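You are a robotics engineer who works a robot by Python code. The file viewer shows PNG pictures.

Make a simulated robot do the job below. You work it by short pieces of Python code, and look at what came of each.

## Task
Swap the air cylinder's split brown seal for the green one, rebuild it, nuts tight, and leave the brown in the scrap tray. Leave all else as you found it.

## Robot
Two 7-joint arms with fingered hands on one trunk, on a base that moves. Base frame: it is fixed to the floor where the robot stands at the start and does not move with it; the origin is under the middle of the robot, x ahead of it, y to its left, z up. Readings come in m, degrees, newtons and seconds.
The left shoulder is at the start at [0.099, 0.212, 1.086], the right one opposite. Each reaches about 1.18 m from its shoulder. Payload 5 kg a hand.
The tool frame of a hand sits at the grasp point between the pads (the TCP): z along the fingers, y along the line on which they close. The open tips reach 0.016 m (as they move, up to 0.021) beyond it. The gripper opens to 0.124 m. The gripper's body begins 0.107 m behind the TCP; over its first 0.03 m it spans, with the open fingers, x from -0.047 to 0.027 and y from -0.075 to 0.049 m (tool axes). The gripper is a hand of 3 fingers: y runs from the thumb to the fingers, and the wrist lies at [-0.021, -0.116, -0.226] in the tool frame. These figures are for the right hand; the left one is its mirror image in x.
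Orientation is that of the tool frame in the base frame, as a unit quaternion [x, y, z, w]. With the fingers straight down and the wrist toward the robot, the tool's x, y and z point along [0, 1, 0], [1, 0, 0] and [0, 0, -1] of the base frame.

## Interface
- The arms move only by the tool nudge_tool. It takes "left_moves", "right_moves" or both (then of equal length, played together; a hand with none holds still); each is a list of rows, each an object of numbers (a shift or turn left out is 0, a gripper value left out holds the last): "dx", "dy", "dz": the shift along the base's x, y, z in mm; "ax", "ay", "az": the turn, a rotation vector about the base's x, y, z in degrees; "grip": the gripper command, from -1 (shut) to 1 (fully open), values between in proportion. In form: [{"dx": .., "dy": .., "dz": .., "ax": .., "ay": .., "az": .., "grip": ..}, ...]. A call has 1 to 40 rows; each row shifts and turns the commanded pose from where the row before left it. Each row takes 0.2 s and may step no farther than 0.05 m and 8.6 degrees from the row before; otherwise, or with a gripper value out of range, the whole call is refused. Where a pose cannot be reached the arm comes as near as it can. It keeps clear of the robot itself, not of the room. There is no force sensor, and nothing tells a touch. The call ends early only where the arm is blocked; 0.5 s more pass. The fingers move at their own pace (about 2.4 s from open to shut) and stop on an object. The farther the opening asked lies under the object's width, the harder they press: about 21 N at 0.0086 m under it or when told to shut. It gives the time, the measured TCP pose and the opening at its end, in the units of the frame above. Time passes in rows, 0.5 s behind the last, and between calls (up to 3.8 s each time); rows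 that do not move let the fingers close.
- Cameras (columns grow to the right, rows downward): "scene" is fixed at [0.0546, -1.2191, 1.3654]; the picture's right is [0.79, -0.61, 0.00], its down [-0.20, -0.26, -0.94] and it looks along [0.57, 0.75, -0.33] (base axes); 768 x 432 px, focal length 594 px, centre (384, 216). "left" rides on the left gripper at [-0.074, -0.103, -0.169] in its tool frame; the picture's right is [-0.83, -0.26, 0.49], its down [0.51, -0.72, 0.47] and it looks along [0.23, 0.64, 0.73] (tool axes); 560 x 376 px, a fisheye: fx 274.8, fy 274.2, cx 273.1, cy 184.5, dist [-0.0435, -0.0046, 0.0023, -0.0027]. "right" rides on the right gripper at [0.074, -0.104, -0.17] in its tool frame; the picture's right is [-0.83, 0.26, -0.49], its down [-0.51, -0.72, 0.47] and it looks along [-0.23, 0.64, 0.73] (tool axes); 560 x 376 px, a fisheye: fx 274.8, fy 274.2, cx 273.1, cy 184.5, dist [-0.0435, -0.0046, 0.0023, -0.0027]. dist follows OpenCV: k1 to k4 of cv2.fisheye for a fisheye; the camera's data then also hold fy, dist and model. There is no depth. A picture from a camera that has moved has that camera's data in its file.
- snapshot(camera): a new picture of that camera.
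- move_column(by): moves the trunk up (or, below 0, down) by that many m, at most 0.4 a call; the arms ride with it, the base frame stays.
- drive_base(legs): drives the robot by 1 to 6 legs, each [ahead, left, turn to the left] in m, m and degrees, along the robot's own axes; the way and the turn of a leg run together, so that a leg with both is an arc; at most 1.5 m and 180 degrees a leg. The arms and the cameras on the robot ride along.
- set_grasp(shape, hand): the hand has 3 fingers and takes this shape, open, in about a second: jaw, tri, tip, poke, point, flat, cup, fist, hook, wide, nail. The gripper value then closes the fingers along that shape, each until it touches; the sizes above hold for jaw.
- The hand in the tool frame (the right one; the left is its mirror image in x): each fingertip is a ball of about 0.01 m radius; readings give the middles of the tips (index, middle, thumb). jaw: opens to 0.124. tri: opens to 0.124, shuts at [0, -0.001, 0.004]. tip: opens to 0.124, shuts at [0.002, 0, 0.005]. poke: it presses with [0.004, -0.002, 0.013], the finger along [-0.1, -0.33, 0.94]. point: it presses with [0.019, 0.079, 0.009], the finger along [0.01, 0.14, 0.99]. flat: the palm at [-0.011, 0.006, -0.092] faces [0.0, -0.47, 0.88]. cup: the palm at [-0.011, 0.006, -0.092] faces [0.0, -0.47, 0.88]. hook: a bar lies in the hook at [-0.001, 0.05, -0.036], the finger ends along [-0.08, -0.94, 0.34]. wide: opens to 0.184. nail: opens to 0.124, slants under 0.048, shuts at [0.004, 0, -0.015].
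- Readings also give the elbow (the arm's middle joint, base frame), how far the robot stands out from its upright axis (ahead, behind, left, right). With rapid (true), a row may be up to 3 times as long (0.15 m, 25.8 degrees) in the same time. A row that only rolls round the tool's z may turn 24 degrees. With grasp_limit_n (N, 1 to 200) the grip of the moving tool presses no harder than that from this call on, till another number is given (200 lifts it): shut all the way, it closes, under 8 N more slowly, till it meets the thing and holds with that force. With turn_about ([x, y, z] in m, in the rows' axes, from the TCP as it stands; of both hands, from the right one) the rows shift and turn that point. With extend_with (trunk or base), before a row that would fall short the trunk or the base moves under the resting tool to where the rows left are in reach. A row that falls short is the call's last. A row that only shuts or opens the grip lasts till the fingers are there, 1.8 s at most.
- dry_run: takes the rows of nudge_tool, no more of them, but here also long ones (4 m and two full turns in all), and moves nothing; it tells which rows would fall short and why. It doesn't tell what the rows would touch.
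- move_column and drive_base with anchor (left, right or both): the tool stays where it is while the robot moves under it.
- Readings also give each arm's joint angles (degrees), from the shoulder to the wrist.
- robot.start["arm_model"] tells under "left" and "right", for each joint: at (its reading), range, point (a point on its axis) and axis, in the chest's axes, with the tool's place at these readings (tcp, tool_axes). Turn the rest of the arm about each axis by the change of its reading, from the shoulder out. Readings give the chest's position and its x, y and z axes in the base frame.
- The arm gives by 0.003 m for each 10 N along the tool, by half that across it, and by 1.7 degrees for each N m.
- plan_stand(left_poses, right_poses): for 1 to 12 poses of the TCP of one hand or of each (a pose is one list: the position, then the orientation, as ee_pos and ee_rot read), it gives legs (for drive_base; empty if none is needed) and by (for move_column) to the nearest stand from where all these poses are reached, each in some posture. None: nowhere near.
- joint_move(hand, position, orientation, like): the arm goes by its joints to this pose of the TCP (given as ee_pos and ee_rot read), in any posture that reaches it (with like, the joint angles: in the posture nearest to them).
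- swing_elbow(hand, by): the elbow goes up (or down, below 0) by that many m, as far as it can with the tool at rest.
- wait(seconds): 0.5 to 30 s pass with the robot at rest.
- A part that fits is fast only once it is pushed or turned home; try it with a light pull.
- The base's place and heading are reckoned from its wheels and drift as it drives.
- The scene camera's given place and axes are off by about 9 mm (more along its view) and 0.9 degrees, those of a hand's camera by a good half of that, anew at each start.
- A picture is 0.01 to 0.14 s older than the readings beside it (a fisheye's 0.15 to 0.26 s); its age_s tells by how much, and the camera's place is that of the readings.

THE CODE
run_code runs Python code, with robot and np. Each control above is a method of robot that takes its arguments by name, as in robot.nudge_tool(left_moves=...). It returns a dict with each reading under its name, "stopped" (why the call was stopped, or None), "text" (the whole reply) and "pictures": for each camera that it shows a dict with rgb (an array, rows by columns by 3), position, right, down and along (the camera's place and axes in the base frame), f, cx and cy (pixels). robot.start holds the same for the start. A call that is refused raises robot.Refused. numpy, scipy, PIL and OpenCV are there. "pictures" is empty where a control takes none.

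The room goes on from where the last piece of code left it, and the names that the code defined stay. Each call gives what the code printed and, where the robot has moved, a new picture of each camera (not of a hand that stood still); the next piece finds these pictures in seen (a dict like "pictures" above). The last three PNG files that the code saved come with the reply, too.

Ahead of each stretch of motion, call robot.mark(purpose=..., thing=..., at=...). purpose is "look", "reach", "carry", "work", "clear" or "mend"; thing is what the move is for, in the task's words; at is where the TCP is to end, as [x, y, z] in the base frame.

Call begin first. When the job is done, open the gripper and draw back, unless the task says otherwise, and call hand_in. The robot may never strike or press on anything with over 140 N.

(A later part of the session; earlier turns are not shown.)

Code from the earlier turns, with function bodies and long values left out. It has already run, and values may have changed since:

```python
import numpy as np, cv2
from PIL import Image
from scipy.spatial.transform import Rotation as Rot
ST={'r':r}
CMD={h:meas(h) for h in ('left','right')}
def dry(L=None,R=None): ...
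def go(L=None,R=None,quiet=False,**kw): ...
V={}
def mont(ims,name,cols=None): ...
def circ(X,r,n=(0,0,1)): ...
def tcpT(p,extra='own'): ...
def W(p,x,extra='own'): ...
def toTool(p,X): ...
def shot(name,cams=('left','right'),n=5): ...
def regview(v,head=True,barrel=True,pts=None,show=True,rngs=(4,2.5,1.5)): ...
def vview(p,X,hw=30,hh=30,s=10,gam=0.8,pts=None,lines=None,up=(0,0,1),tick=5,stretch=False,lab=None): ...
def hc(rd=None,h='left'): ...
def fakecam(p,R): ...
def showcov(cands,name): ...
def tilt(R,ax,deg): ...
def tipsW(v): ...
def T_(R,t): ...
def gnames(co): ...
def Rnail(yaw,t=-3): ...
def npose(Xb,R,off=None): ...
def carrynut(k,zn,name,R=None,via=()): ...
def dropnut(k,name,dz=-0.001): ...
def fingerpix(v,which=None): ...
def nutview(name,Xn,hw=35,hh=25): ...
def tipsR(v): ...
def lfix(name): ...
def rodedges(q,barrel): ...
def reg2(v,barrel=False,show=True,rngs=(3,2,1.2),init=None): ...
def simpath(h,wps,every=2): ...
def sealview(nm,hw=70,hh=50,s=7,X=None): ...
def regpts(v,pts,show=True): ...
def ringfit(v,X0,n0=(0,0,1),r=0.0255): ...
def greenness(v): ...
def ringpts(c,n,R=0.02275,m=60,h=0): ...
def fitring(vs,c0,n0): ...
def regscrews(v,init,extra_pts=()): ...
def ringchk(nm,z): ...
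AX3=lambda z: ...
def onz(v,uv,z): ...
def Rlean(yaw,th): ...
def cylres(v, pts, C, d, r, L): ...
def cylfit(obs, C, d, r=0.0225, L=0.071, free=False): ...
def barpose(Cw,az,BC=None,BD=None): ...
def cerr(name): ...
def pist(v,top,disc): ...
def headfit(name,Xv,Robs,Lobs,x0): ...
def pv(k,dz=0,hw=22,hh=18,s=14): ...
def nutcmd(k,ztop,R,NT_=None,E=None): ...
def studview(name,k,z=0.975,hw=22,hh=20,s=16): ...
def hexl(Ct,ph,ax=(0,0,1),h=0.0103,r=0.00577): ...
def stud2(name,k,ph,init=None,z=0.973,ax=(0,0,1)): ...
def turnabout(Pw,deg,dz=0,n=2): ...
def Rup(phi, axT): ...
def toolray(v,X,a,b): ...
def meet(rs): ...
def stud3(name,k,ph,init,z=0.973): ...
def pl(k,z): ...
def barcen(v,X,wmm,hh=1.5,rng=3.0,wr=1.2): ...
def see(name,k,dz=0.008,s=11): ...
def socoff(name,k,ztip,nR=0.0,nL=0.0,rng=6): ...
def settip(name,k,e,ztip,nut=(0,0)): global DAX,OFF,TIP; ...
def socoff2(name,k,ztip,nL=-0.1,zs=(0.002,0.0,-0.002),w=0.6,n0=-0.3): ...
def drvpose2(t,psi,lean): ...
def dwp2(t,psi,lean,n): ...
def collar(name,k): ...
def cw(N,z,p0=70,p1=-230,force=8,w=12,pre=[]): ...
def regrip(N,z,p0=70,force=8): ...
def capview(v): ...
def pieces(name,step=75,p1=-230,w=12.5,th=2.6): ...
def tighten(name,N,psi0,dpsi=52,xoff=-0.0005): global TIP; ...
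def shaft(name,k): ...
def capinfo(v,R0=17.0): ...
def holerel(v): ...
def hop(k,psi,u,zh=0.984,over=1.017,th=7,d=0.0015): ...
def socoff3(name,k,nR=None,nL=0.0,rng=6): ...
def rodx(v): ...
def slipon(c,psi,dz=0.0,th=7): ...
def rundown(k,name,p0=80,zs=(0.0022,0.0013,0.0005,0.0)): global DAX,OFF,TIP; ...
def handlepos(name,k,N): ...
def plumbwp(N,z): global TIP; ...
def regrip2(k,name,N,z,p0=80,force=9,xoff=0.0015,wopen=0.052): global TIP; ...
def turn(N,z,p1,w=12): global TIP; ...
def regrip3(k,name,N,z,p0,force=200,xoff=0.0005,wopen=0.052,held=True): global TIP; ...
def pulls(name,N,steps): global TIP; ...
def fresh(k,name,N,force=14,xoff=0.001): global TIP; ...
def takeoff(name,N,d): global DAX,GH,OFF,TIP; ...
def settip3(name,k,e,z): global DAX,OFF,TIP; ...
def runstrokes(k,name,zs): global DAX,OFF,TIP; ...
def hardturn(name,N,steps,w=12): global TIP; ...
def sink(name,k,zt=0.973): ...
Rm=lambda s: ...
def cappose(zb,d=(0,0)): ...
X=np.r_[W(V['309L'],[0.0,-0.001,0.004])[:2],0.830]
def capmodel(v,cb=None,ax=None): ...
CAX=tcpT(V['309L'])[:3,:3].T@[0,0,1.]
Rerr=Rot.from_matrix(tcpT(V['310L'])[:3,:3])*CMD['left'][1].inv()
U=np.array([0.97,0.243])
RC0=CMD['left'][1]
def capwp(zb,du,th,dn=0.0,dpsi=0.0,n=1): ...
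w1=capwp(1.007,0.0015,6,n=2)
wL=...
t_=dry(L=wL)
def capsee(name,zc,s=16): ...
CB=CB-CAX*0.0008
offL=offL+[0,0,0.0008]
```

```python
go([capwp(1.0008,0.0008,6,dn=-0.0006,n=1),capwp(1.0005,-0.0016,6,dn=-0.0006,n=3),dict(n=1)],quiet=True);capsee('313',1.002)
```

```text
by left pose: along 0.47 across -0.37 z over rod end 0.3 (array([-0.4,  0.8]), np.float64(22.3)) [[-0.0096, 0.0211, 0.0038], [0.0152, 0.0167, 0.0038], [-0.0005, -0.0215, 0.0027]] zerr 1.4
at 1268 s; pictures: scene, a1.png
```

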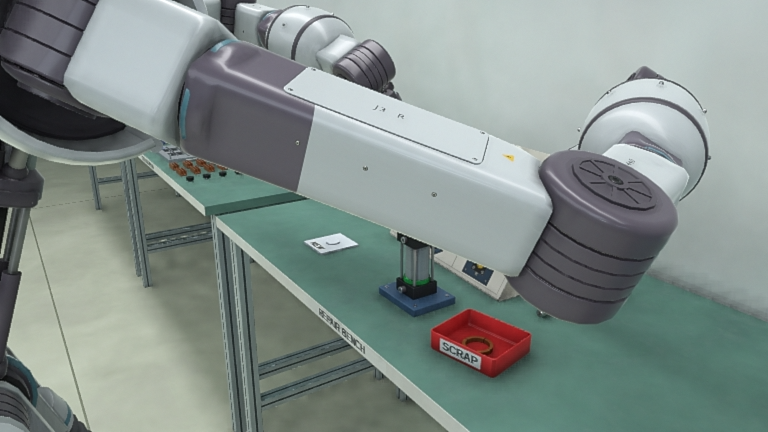

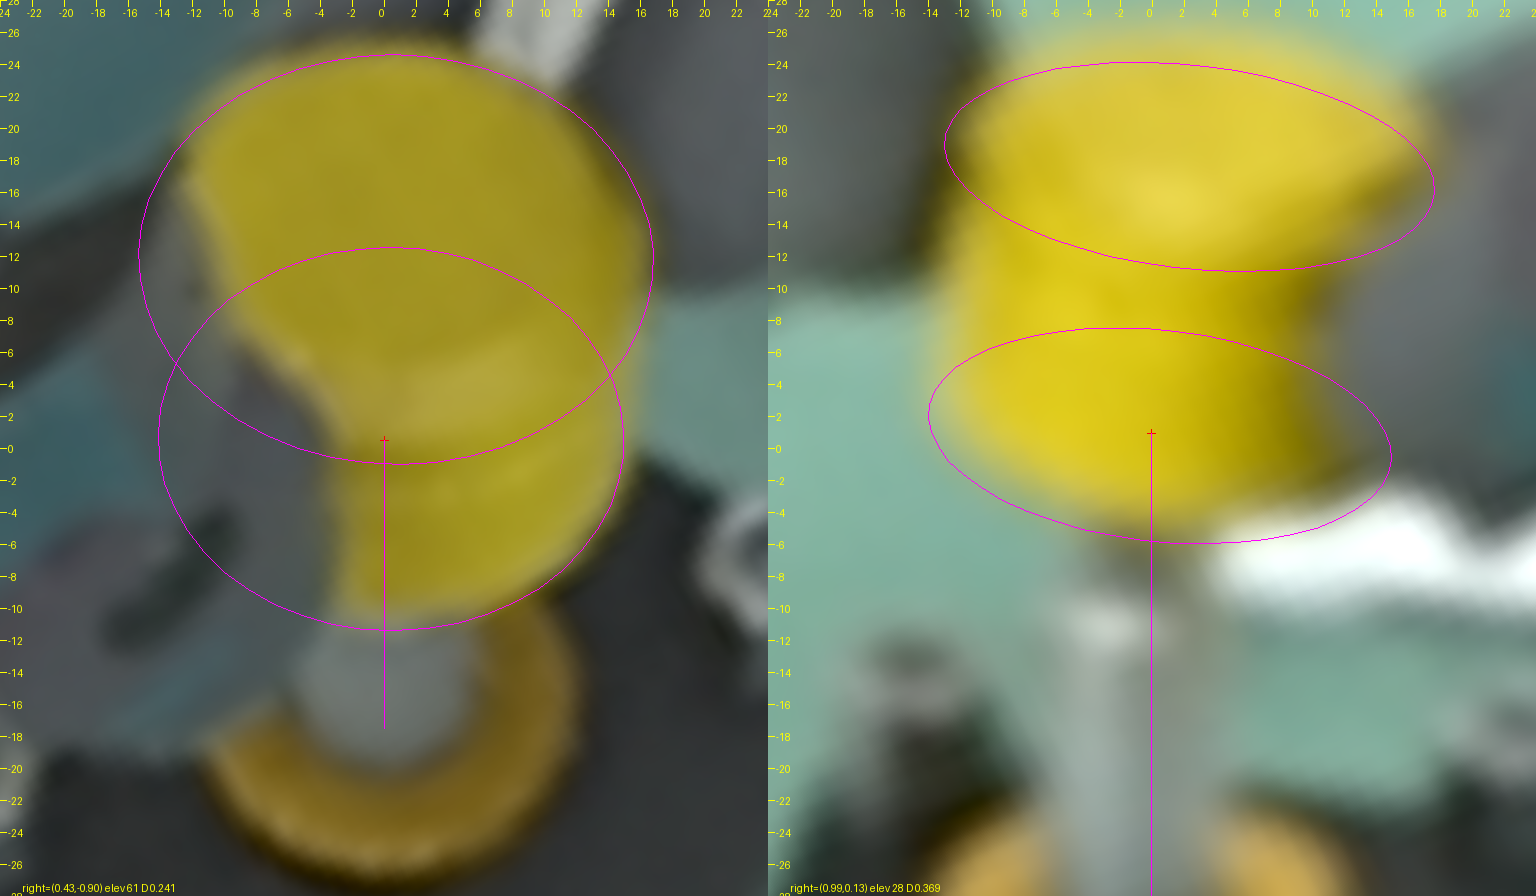

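```python
print(np.round((np.array(ST['r']['left_ee_pos'])-CMD['left'][0])*1000,1),np.round((np.array(V['312L']['read']['left_ee_pos'])-V['312L']['cmd']['left'][0])*1000,1))
go([capwp(1.0008,-0.0024,6,dn=-0.0004,dpsi=-8,n=2),capwp(1.0008,-0.003,6,dn=-0.0004,dpsi=6,n=3),capwp(1.0005,-0.003,6,dn=-0.0004,n=1),dict(n=1)],quiet=True);capsee('314',1.002)
print(np.round((np.array(ST['r']['left_ee_pos'])-CMD['left'][0])*1000,1))
```

```text
[ 1.4 -0.1  1.4] [0.7 0.2 0.3]
by left pose: along -1.86 across -0.36 z over rod end 0.3 (array([-0.4,  1.1]), np.float64(22.6)) [[-0.009, 0.022, 0.0051], [0.0154, 0.0173, 0.0051], [-0.0005, -0.0215, 0.0027]] zerr 2.1
[ 0.6 -1.3  2.1]
at 1270 s; pictures: scene, a1.png
```

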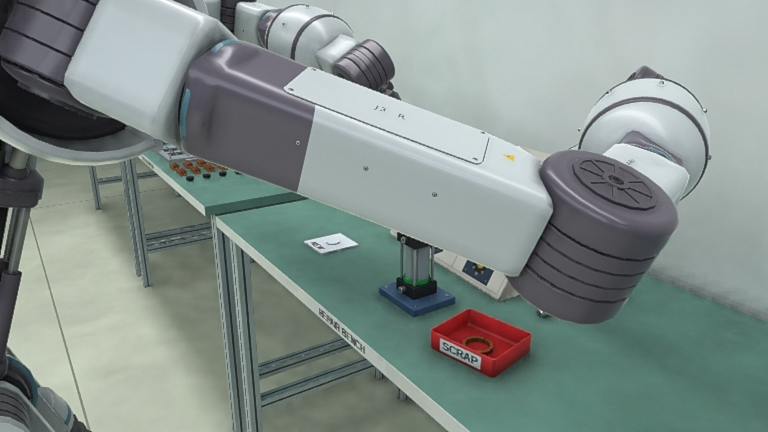

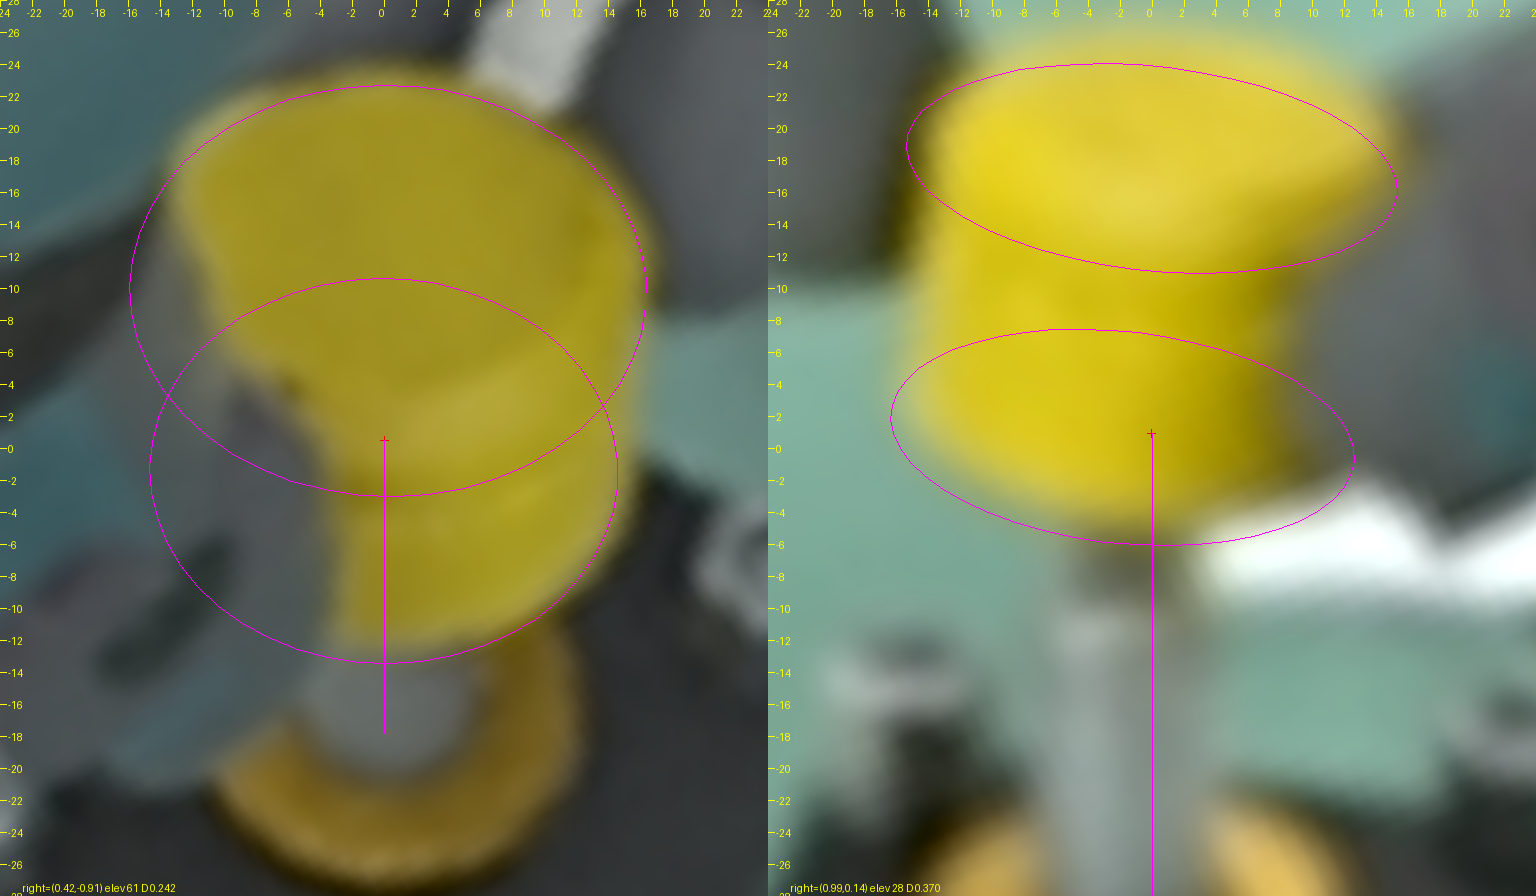

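```python
go([capwp(1.0003,-0.0018,3,dn=-0.0003,n=2),capwp(0.9995,-0.001,0,dn=-0.0002,n=2),dict(n=1)],quiet=True);capsee('315',1.002)
print(np.round((np.array(ST['r']['left_ee_pos'])-CMD['left'][0])*1000,1))
```

```text
by left pose: along -2.1 across -0.11 z over rod end 0.6 (array([-0.3,  1.6]), np.float64(22.2)) [[-0.009, 0.022, 0.0051], [0.0154, 0.0173, 0.0051], [-0.0006, -0.0206, 0.003]] zerr 3.1
[ 0.6 -1.   3.1]
at 1271 s; pictures: scene, left, a1.png
```

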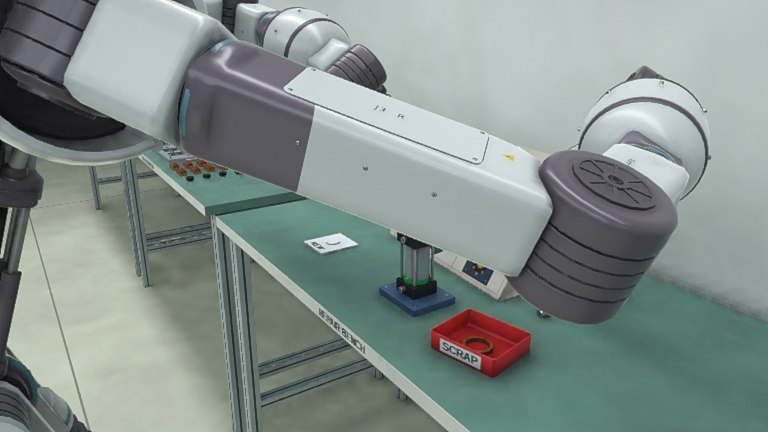

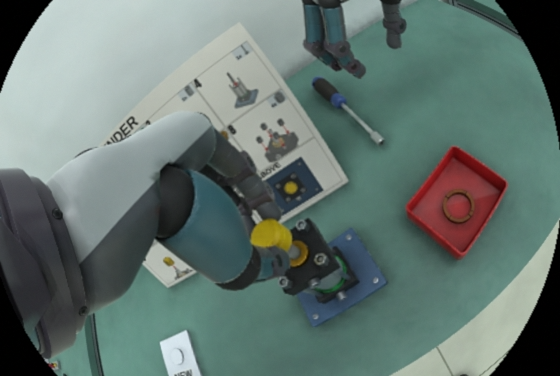

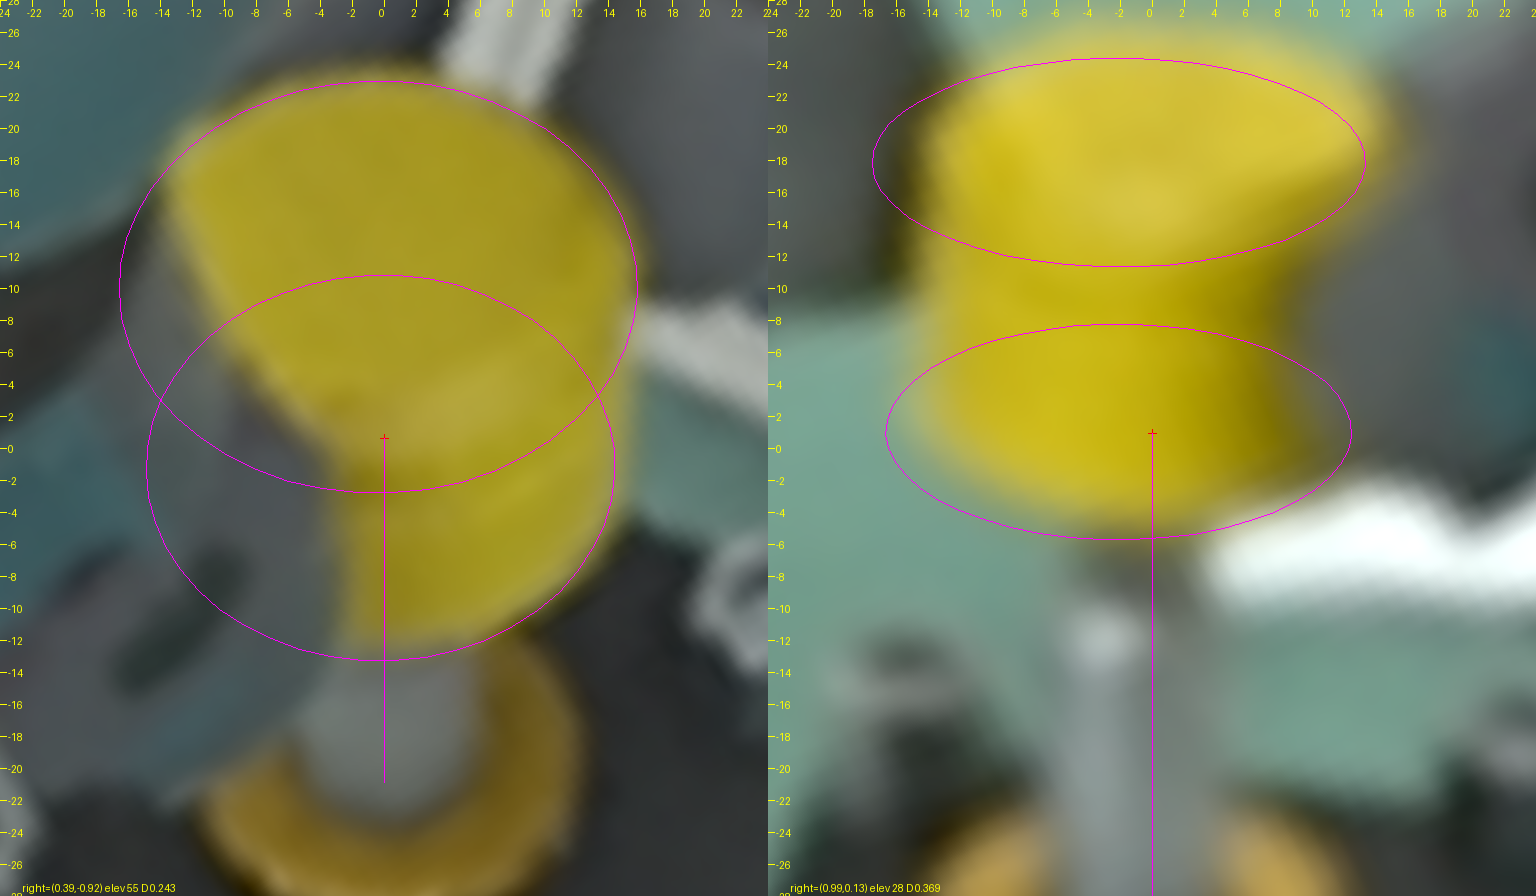

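```python
ims=[vview(v,AX3(1.0),12,14,20,stretch=True,lab=v,tick=2) for v in ('251L','268L','247L','265R')]
mont(ims,'a1.png')
im=Image.fromarray(V['253L']['rgb']).crop((325,20,545,300)).resize((1100,1400),Image.BICUBIC);im.save('a2.png')
im=Image.fromarray(V['308L']['rgb']).crop((50,0,330,150)).resize((1400,750),Image.BICUBIC);im.save('a3.png')
```

```text
at 1271 s; pictures: a1.png, a2.png, a3.png
```

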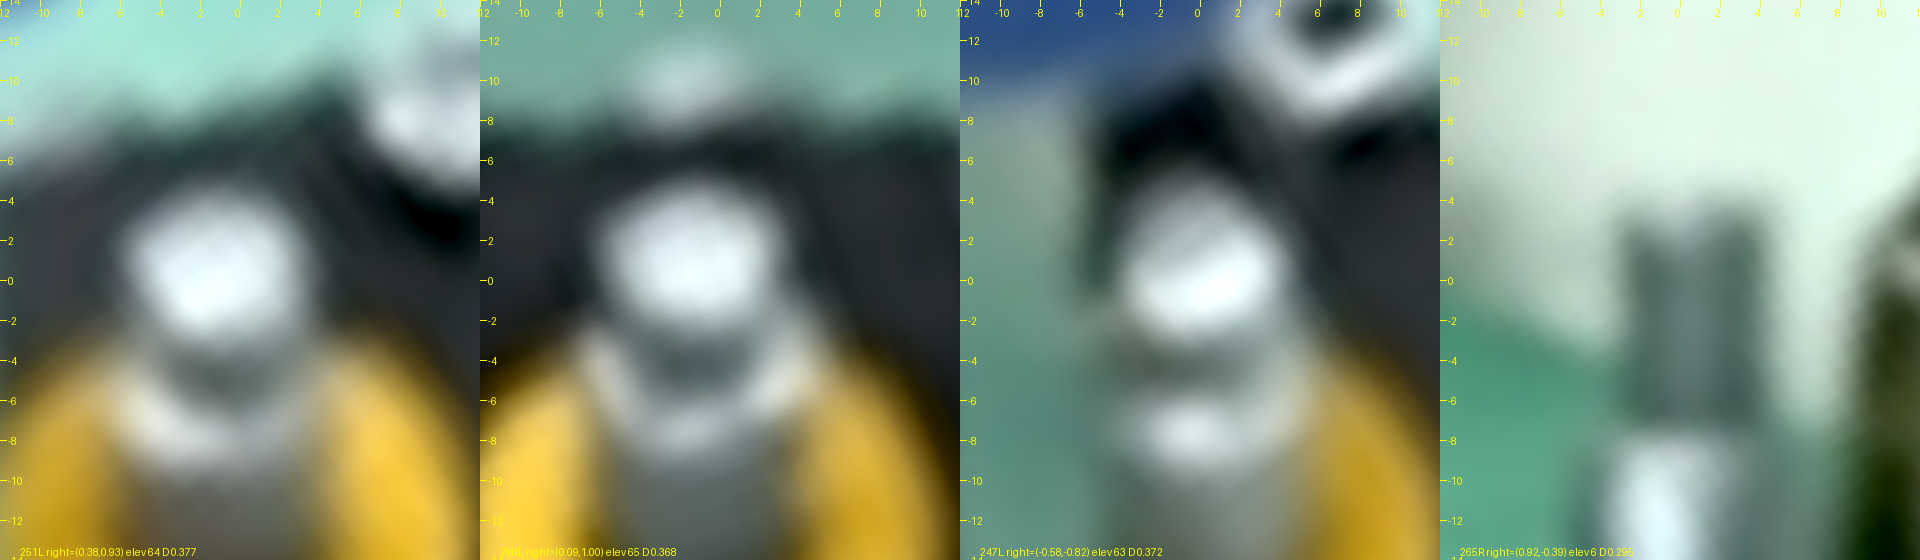

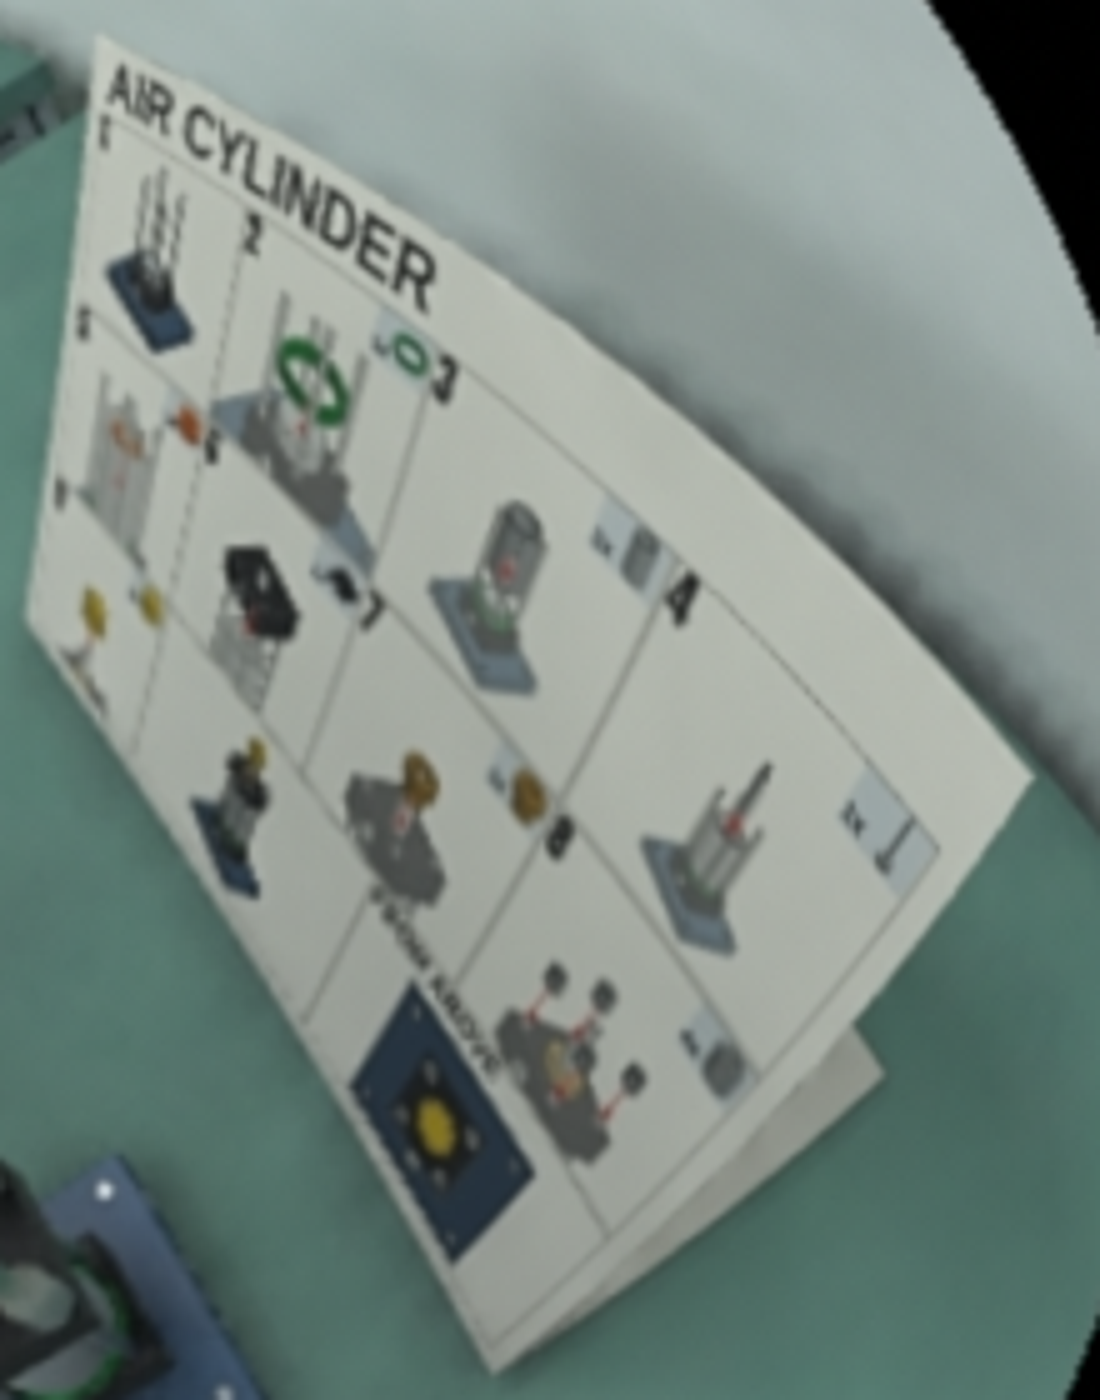

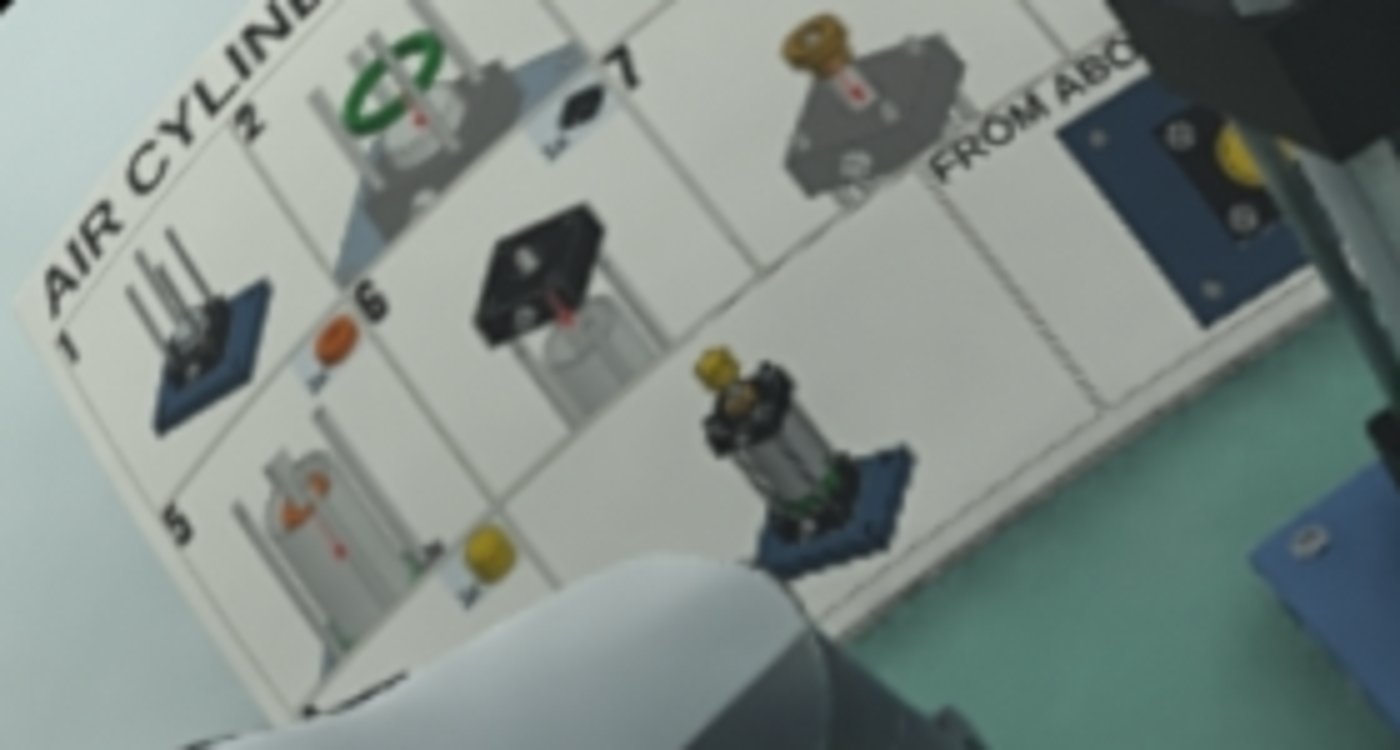

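```python
print(CMD)
print({k:v for k,v in ST['r'].items() if k not in('pictures','text')})
print(CB,CAX,U)
capsee('316',1.004)
```

```text
{'left': (array([ 0.7479, -0.411 ,  1.0196]), Rotation.from_matrix(array([[ 0.2079,  0.9781,  0.    ],
                            [ 0.9781, -0.2079,  0.    ],
                            [ 0.    ,  0.    , -1.    ]]))), 'right': (array([ 0.87 , -0.635,  1.   ]), Rotation.from_matrix(array([[-0.9965,  0.0837,  0.    ],
                            [ 0.0837,  0.9965,  0.    ],
                            [ 0.    ,  0.    , -1.    ]])))}
{'stopped': None, 'clock': 1270.7, 'left_ee_pos': [0.7485, -0.412, 1.0227], 'left_ee_rot': [0.768, 0.641, -0.001, 0.003], 'left_grip_width': 0.0203, 'left_shape': 'jaw', 'left_fingertips': [[-0.009, 0.022, 0.0051], [0.0154, 0.0173, 0.0051], [-0.0006, -0.0206, 0.003]], 'left_joint angles': [110.2, 32.2, -104.4, 123.8, 46.9, -75.2, 90.9], 'left_elbow': [0.6187, 0.0618, 1.345], 'right_ee_pos': [0.8724, -0.6377, 1.0039], 'right_ee_rot': [0.044, 0.999, 0.001, -0.003], 'right_grip_width': 0.0498, 'right_shape': 'jaw', 'right_fingertips': [[0.008, 0.0343, 0.0053], [-0.0158, 0.0349, 0.0043], [0.0004, -0.0363, 0.0026]], 'right_joint angles': [75.5, 50.0, -54.2, 86.4, 100.5, -78.3, -57.4], 'right_elbow': [0.483, -0.9325, 1.1717], "left joints allow a turn about the tool's z of": [240.0, -90.0], 'trunk travel left (down, up)': [-0.515, 0.049], 'robot x, y, heading': [0.1503, -0.3717, 0.1], 'stands out': [0.79, 0.26, 0.52, 0.652], 'chest position': [0.1741, -0.3731, 1.3354], 'chest axes': [[0.9554, -0.0036, -0.2953], [0.0037, 1.0, 0.0], [0.2953, -0.0011, 0.9554]]}
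[0.0001 0.0001 0.0194] [ 0.0005 -0.0017 -1.    ] [0.97  0.243]
by left pose: along -2.08 across -0.09 z over rod end 0.5 (array([-0.3,  1.6]), np.float64(22.2)) [[-0.009, 0.022, 0.0051], [0.0154, 0.0173, 0.0051], [-0.0006, -0.0206, 0.003]] zerr 3.1
at 1271 s; pictures: a1.png
```

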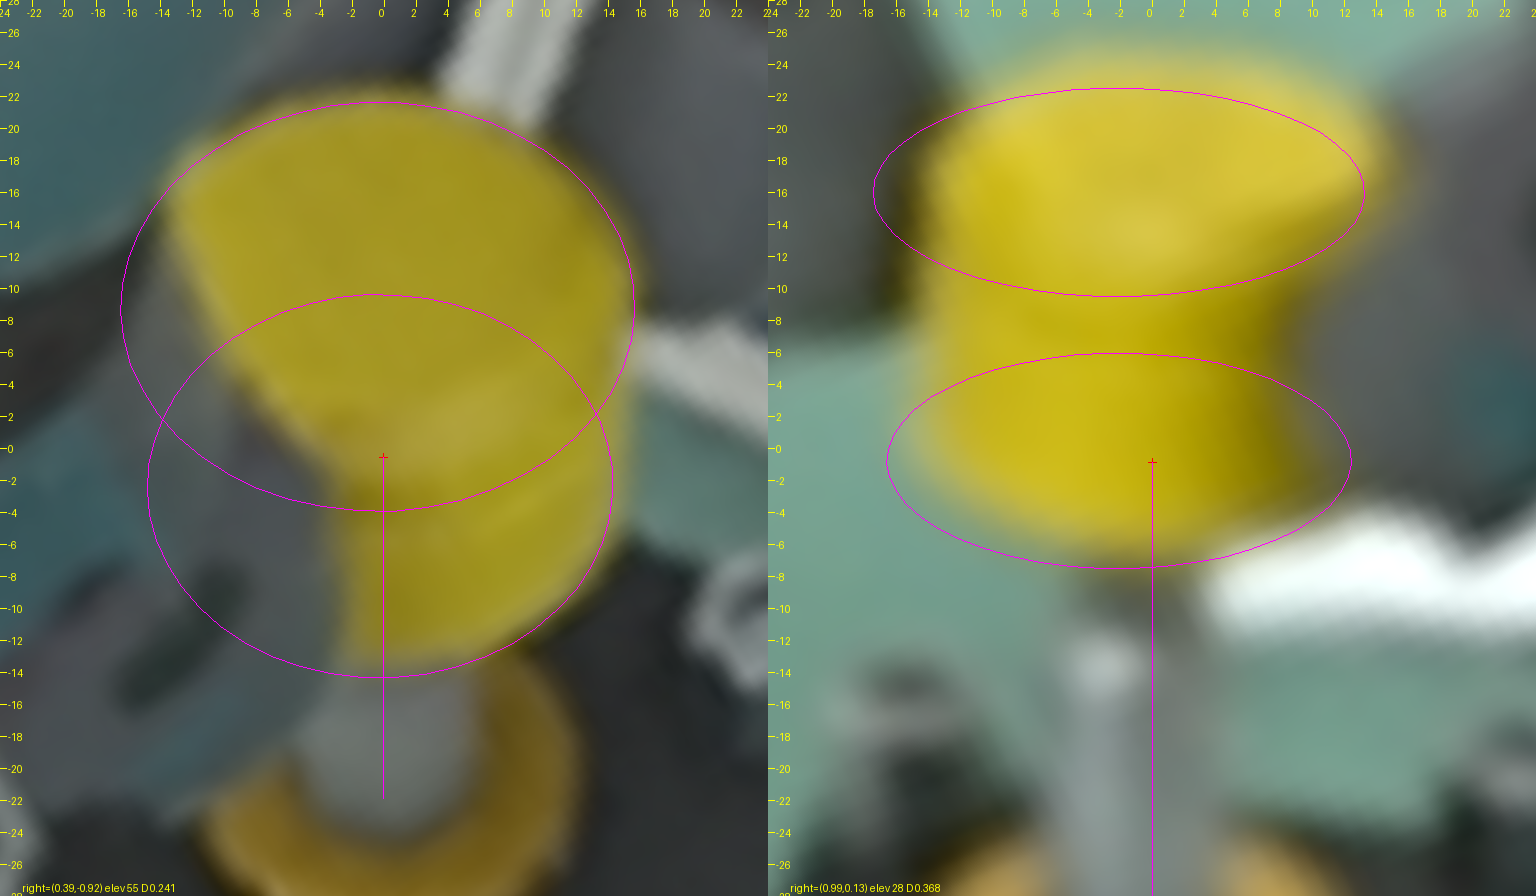

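```python
ims=[]
for v in ['300R','301R','303R','304R','305R','306R','307R','311R']:
    try: ims.append(vview(v,AX3(1.008),30,35,8,stretch=True,lab=v))
    except Exception as e: print(v,e)
mont(ims,'a1.png',4)
ims=[]
for v in ['300L','301L','303L','304L','305L','306L','307L','311L']:
    try: ims.append(vview(v,AX3(1.008),30,35,8,stretch=True,lab=v))
    except Exception as e: print(v,e)
mont(ims,'a2.png',4)
ims=[Image.fromarray(np.clip(V[v]['rgb'],0,255).astype(np.uint8)) for v in ['2L','3L','4L','5L','6L','7L','8L','9L','10L']]
mont(ims,'a3.png',3)
```

```text
at 1271 s; pictures: a1.png, a2.png, a3.png
```

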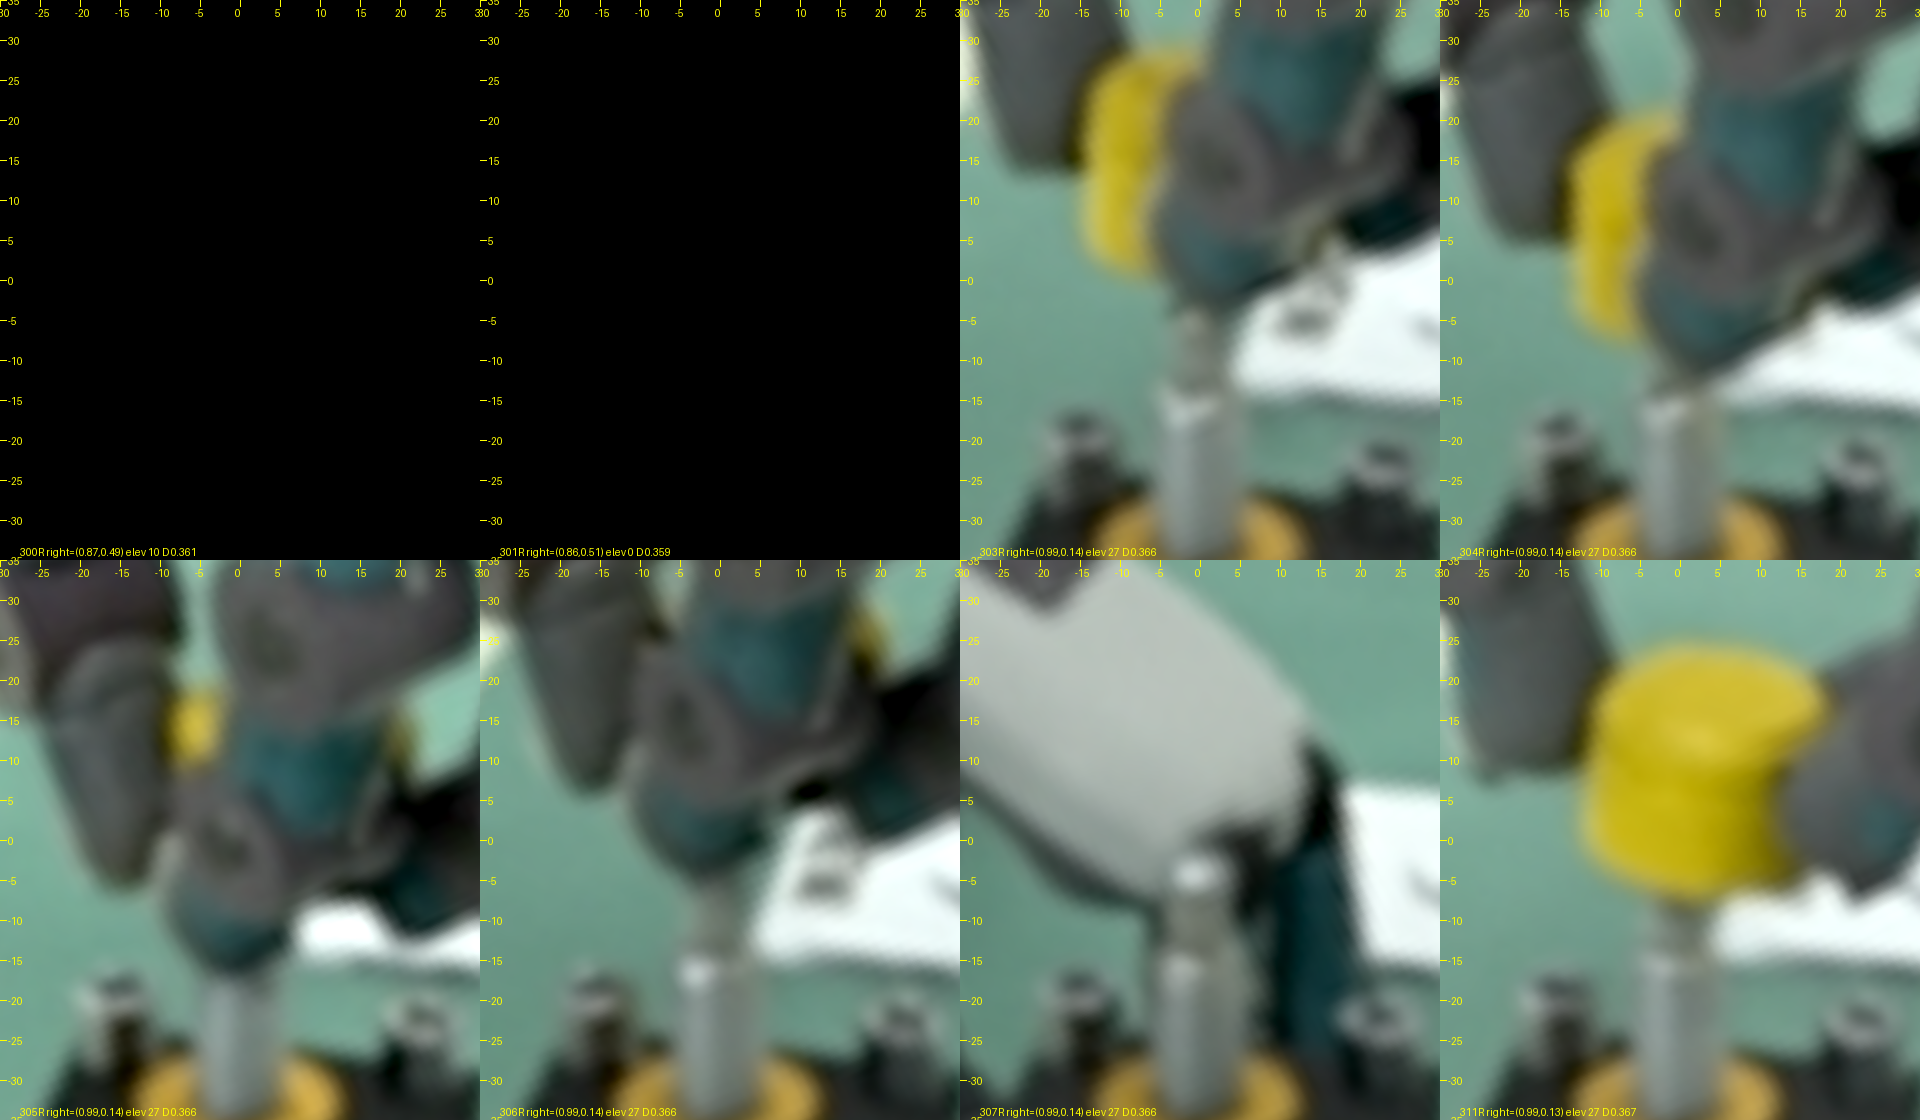

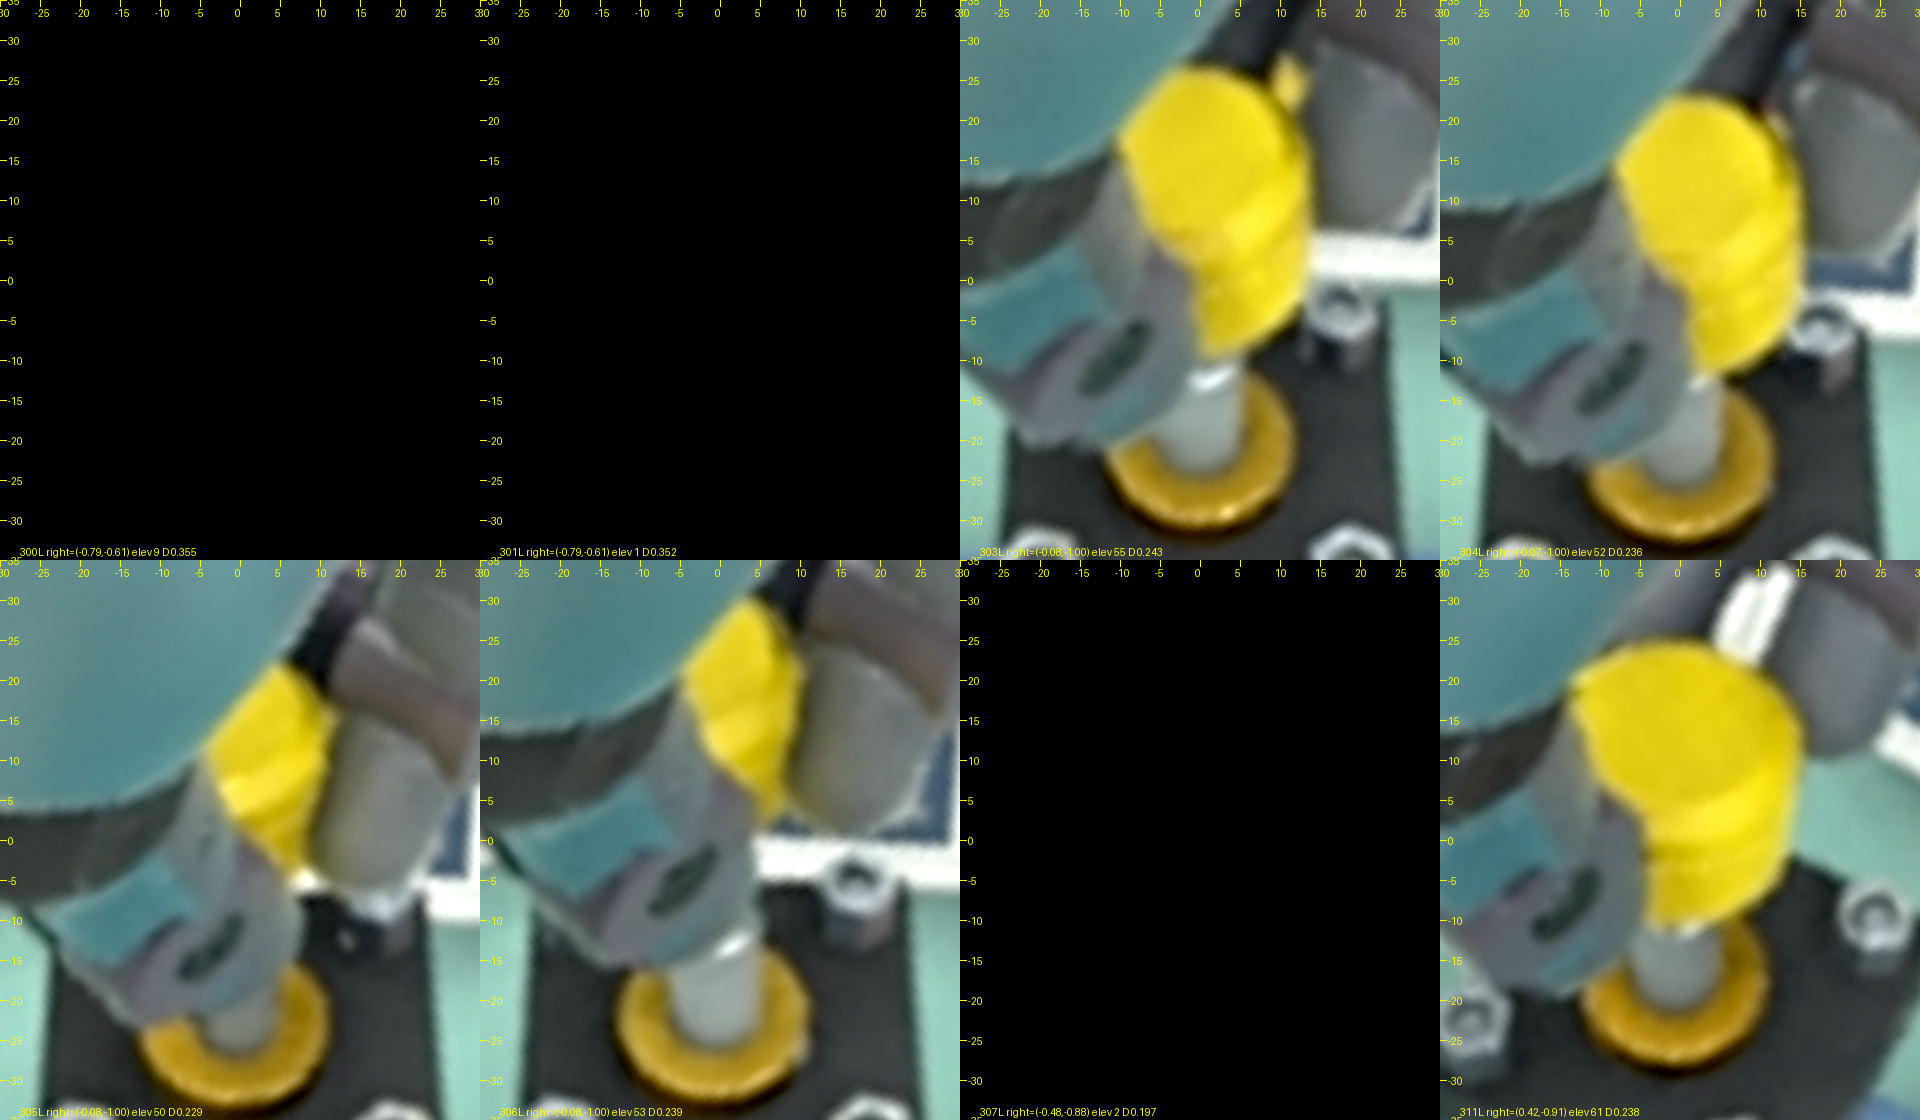

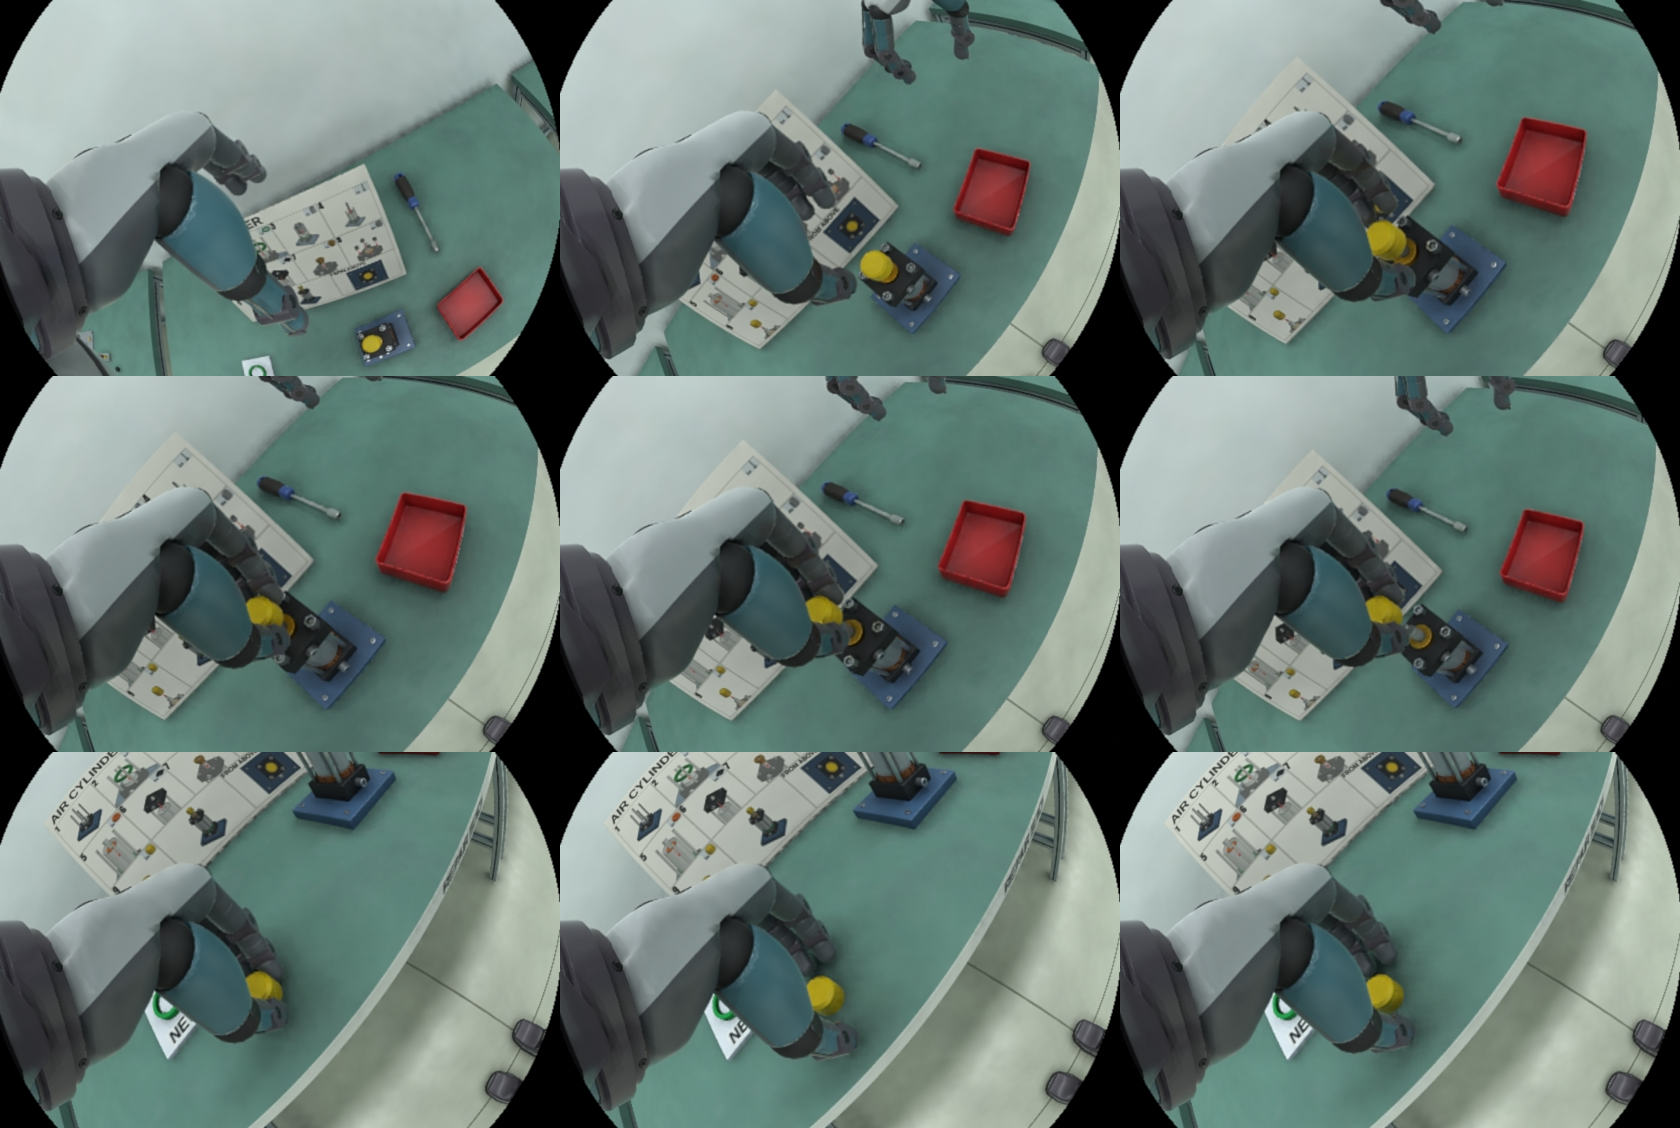

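```python
for v in ['3L','4L','5L','6L','7L','8L','9L']:
    p=V[v];print(v,list(p.keys()))
    if 'read' in p: print(p['read']['left_ee_pos'],p['read']['left_grip_width'],p['cmd']['left'][0] if 'cmd' in p else None)
    print(np.round(p['position'],4))
ims=[]
for v in ['4R','5R','6R','7R']:
    ims.append(vview(v,AX3(1.0),30,45,8,stretch=True,lab=v))
mont(ims,'a1.png',4)
for k in ['3L','9L','311L','316R']:
    pass
im=Image.fromarray(np.clip(V['316R']['rgb'],0,255).astype(np.uint8)).resize((1680,1128),Image.BICUBIC);im.save('a2.png')
```

```text
3L ['position', 'right', 'down', 'along', 'f', 'cx', 'cy', 'fy', 'dist', 'model', 'age_s', 'rgb', 'cam', 'read', 'extra', 'T', 'sm']
[0.7566, -0.4106, 1.089] 0.0596 None
[ 0.6309 -0.4227  1.2583]
4L ['position', 'right', 'down', 'along', 'f', 'cx', 'cy', 'fy', 'dist', 'model', 'age_s', 'rgb', 'cam', 'read', 'T', 'extra', 'sm']
[0.7473, -0.4158, 1.0028] 0.0507 None
[ 0.6201 -0.4287  1.1703]
5L ['position', 'right', 'down', 'along', 'f', 'cx', 'cy', 'fy', 'dist', 'model', 'age_s', 'rgb', 'cam', 'read', 'T', 'extra', 'sm']
[0.7472, -0.416, 1.0027] 0.02 None
[ 0.6199 -0.4288  1.1702]
6L ['position', 'right', 'down', 'along', 'f', 'cx', 'cy', 'fy', 'dist', 'model', 'age_s', 'rgb', 'cam', 'read', 'T', 'extra', 'sm']
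[0.7464, -0.4158, 1.0227] 0.0182 None
[ 0.62   -0.4265  1.1913]
7L ['position', 'right', 'down', 'along', 'f', 'cx', 'cy', 'fy', 'dist', 'model', 'age_s', 'rgb', 'cam', 'read', 'extra', 'T', 'sm']
[0.7458, -0.4161, 1.0452] 0.0178 None
[ 0.6205 -0.4263  1.2133]
8L ['position', 'right', 'down', 'along', 'f', 'cx', 'cy', 'fy', 'dist', 'model', 'age_s', 'rgb', 'cam', 'read', 'extra', 'T', 'sm']
[0.6655, -0.1523, 0.8365] 0.0183 None
[ 0.5404 -0.1636  1.0041]
9L ['position', 'right', 'down', 'along', 'f', 'cx', 'cy', 'fy', 'dist', 'model', 'age_s', 'rgb', 'cam', 'read', 'T', 'extra']
[0.6662, -0.1541, 0.8358] 0.0564 None
[ 0.5391 -0.164   1.0046]
at 1271 s; pictures: a1.png, a2.png
```

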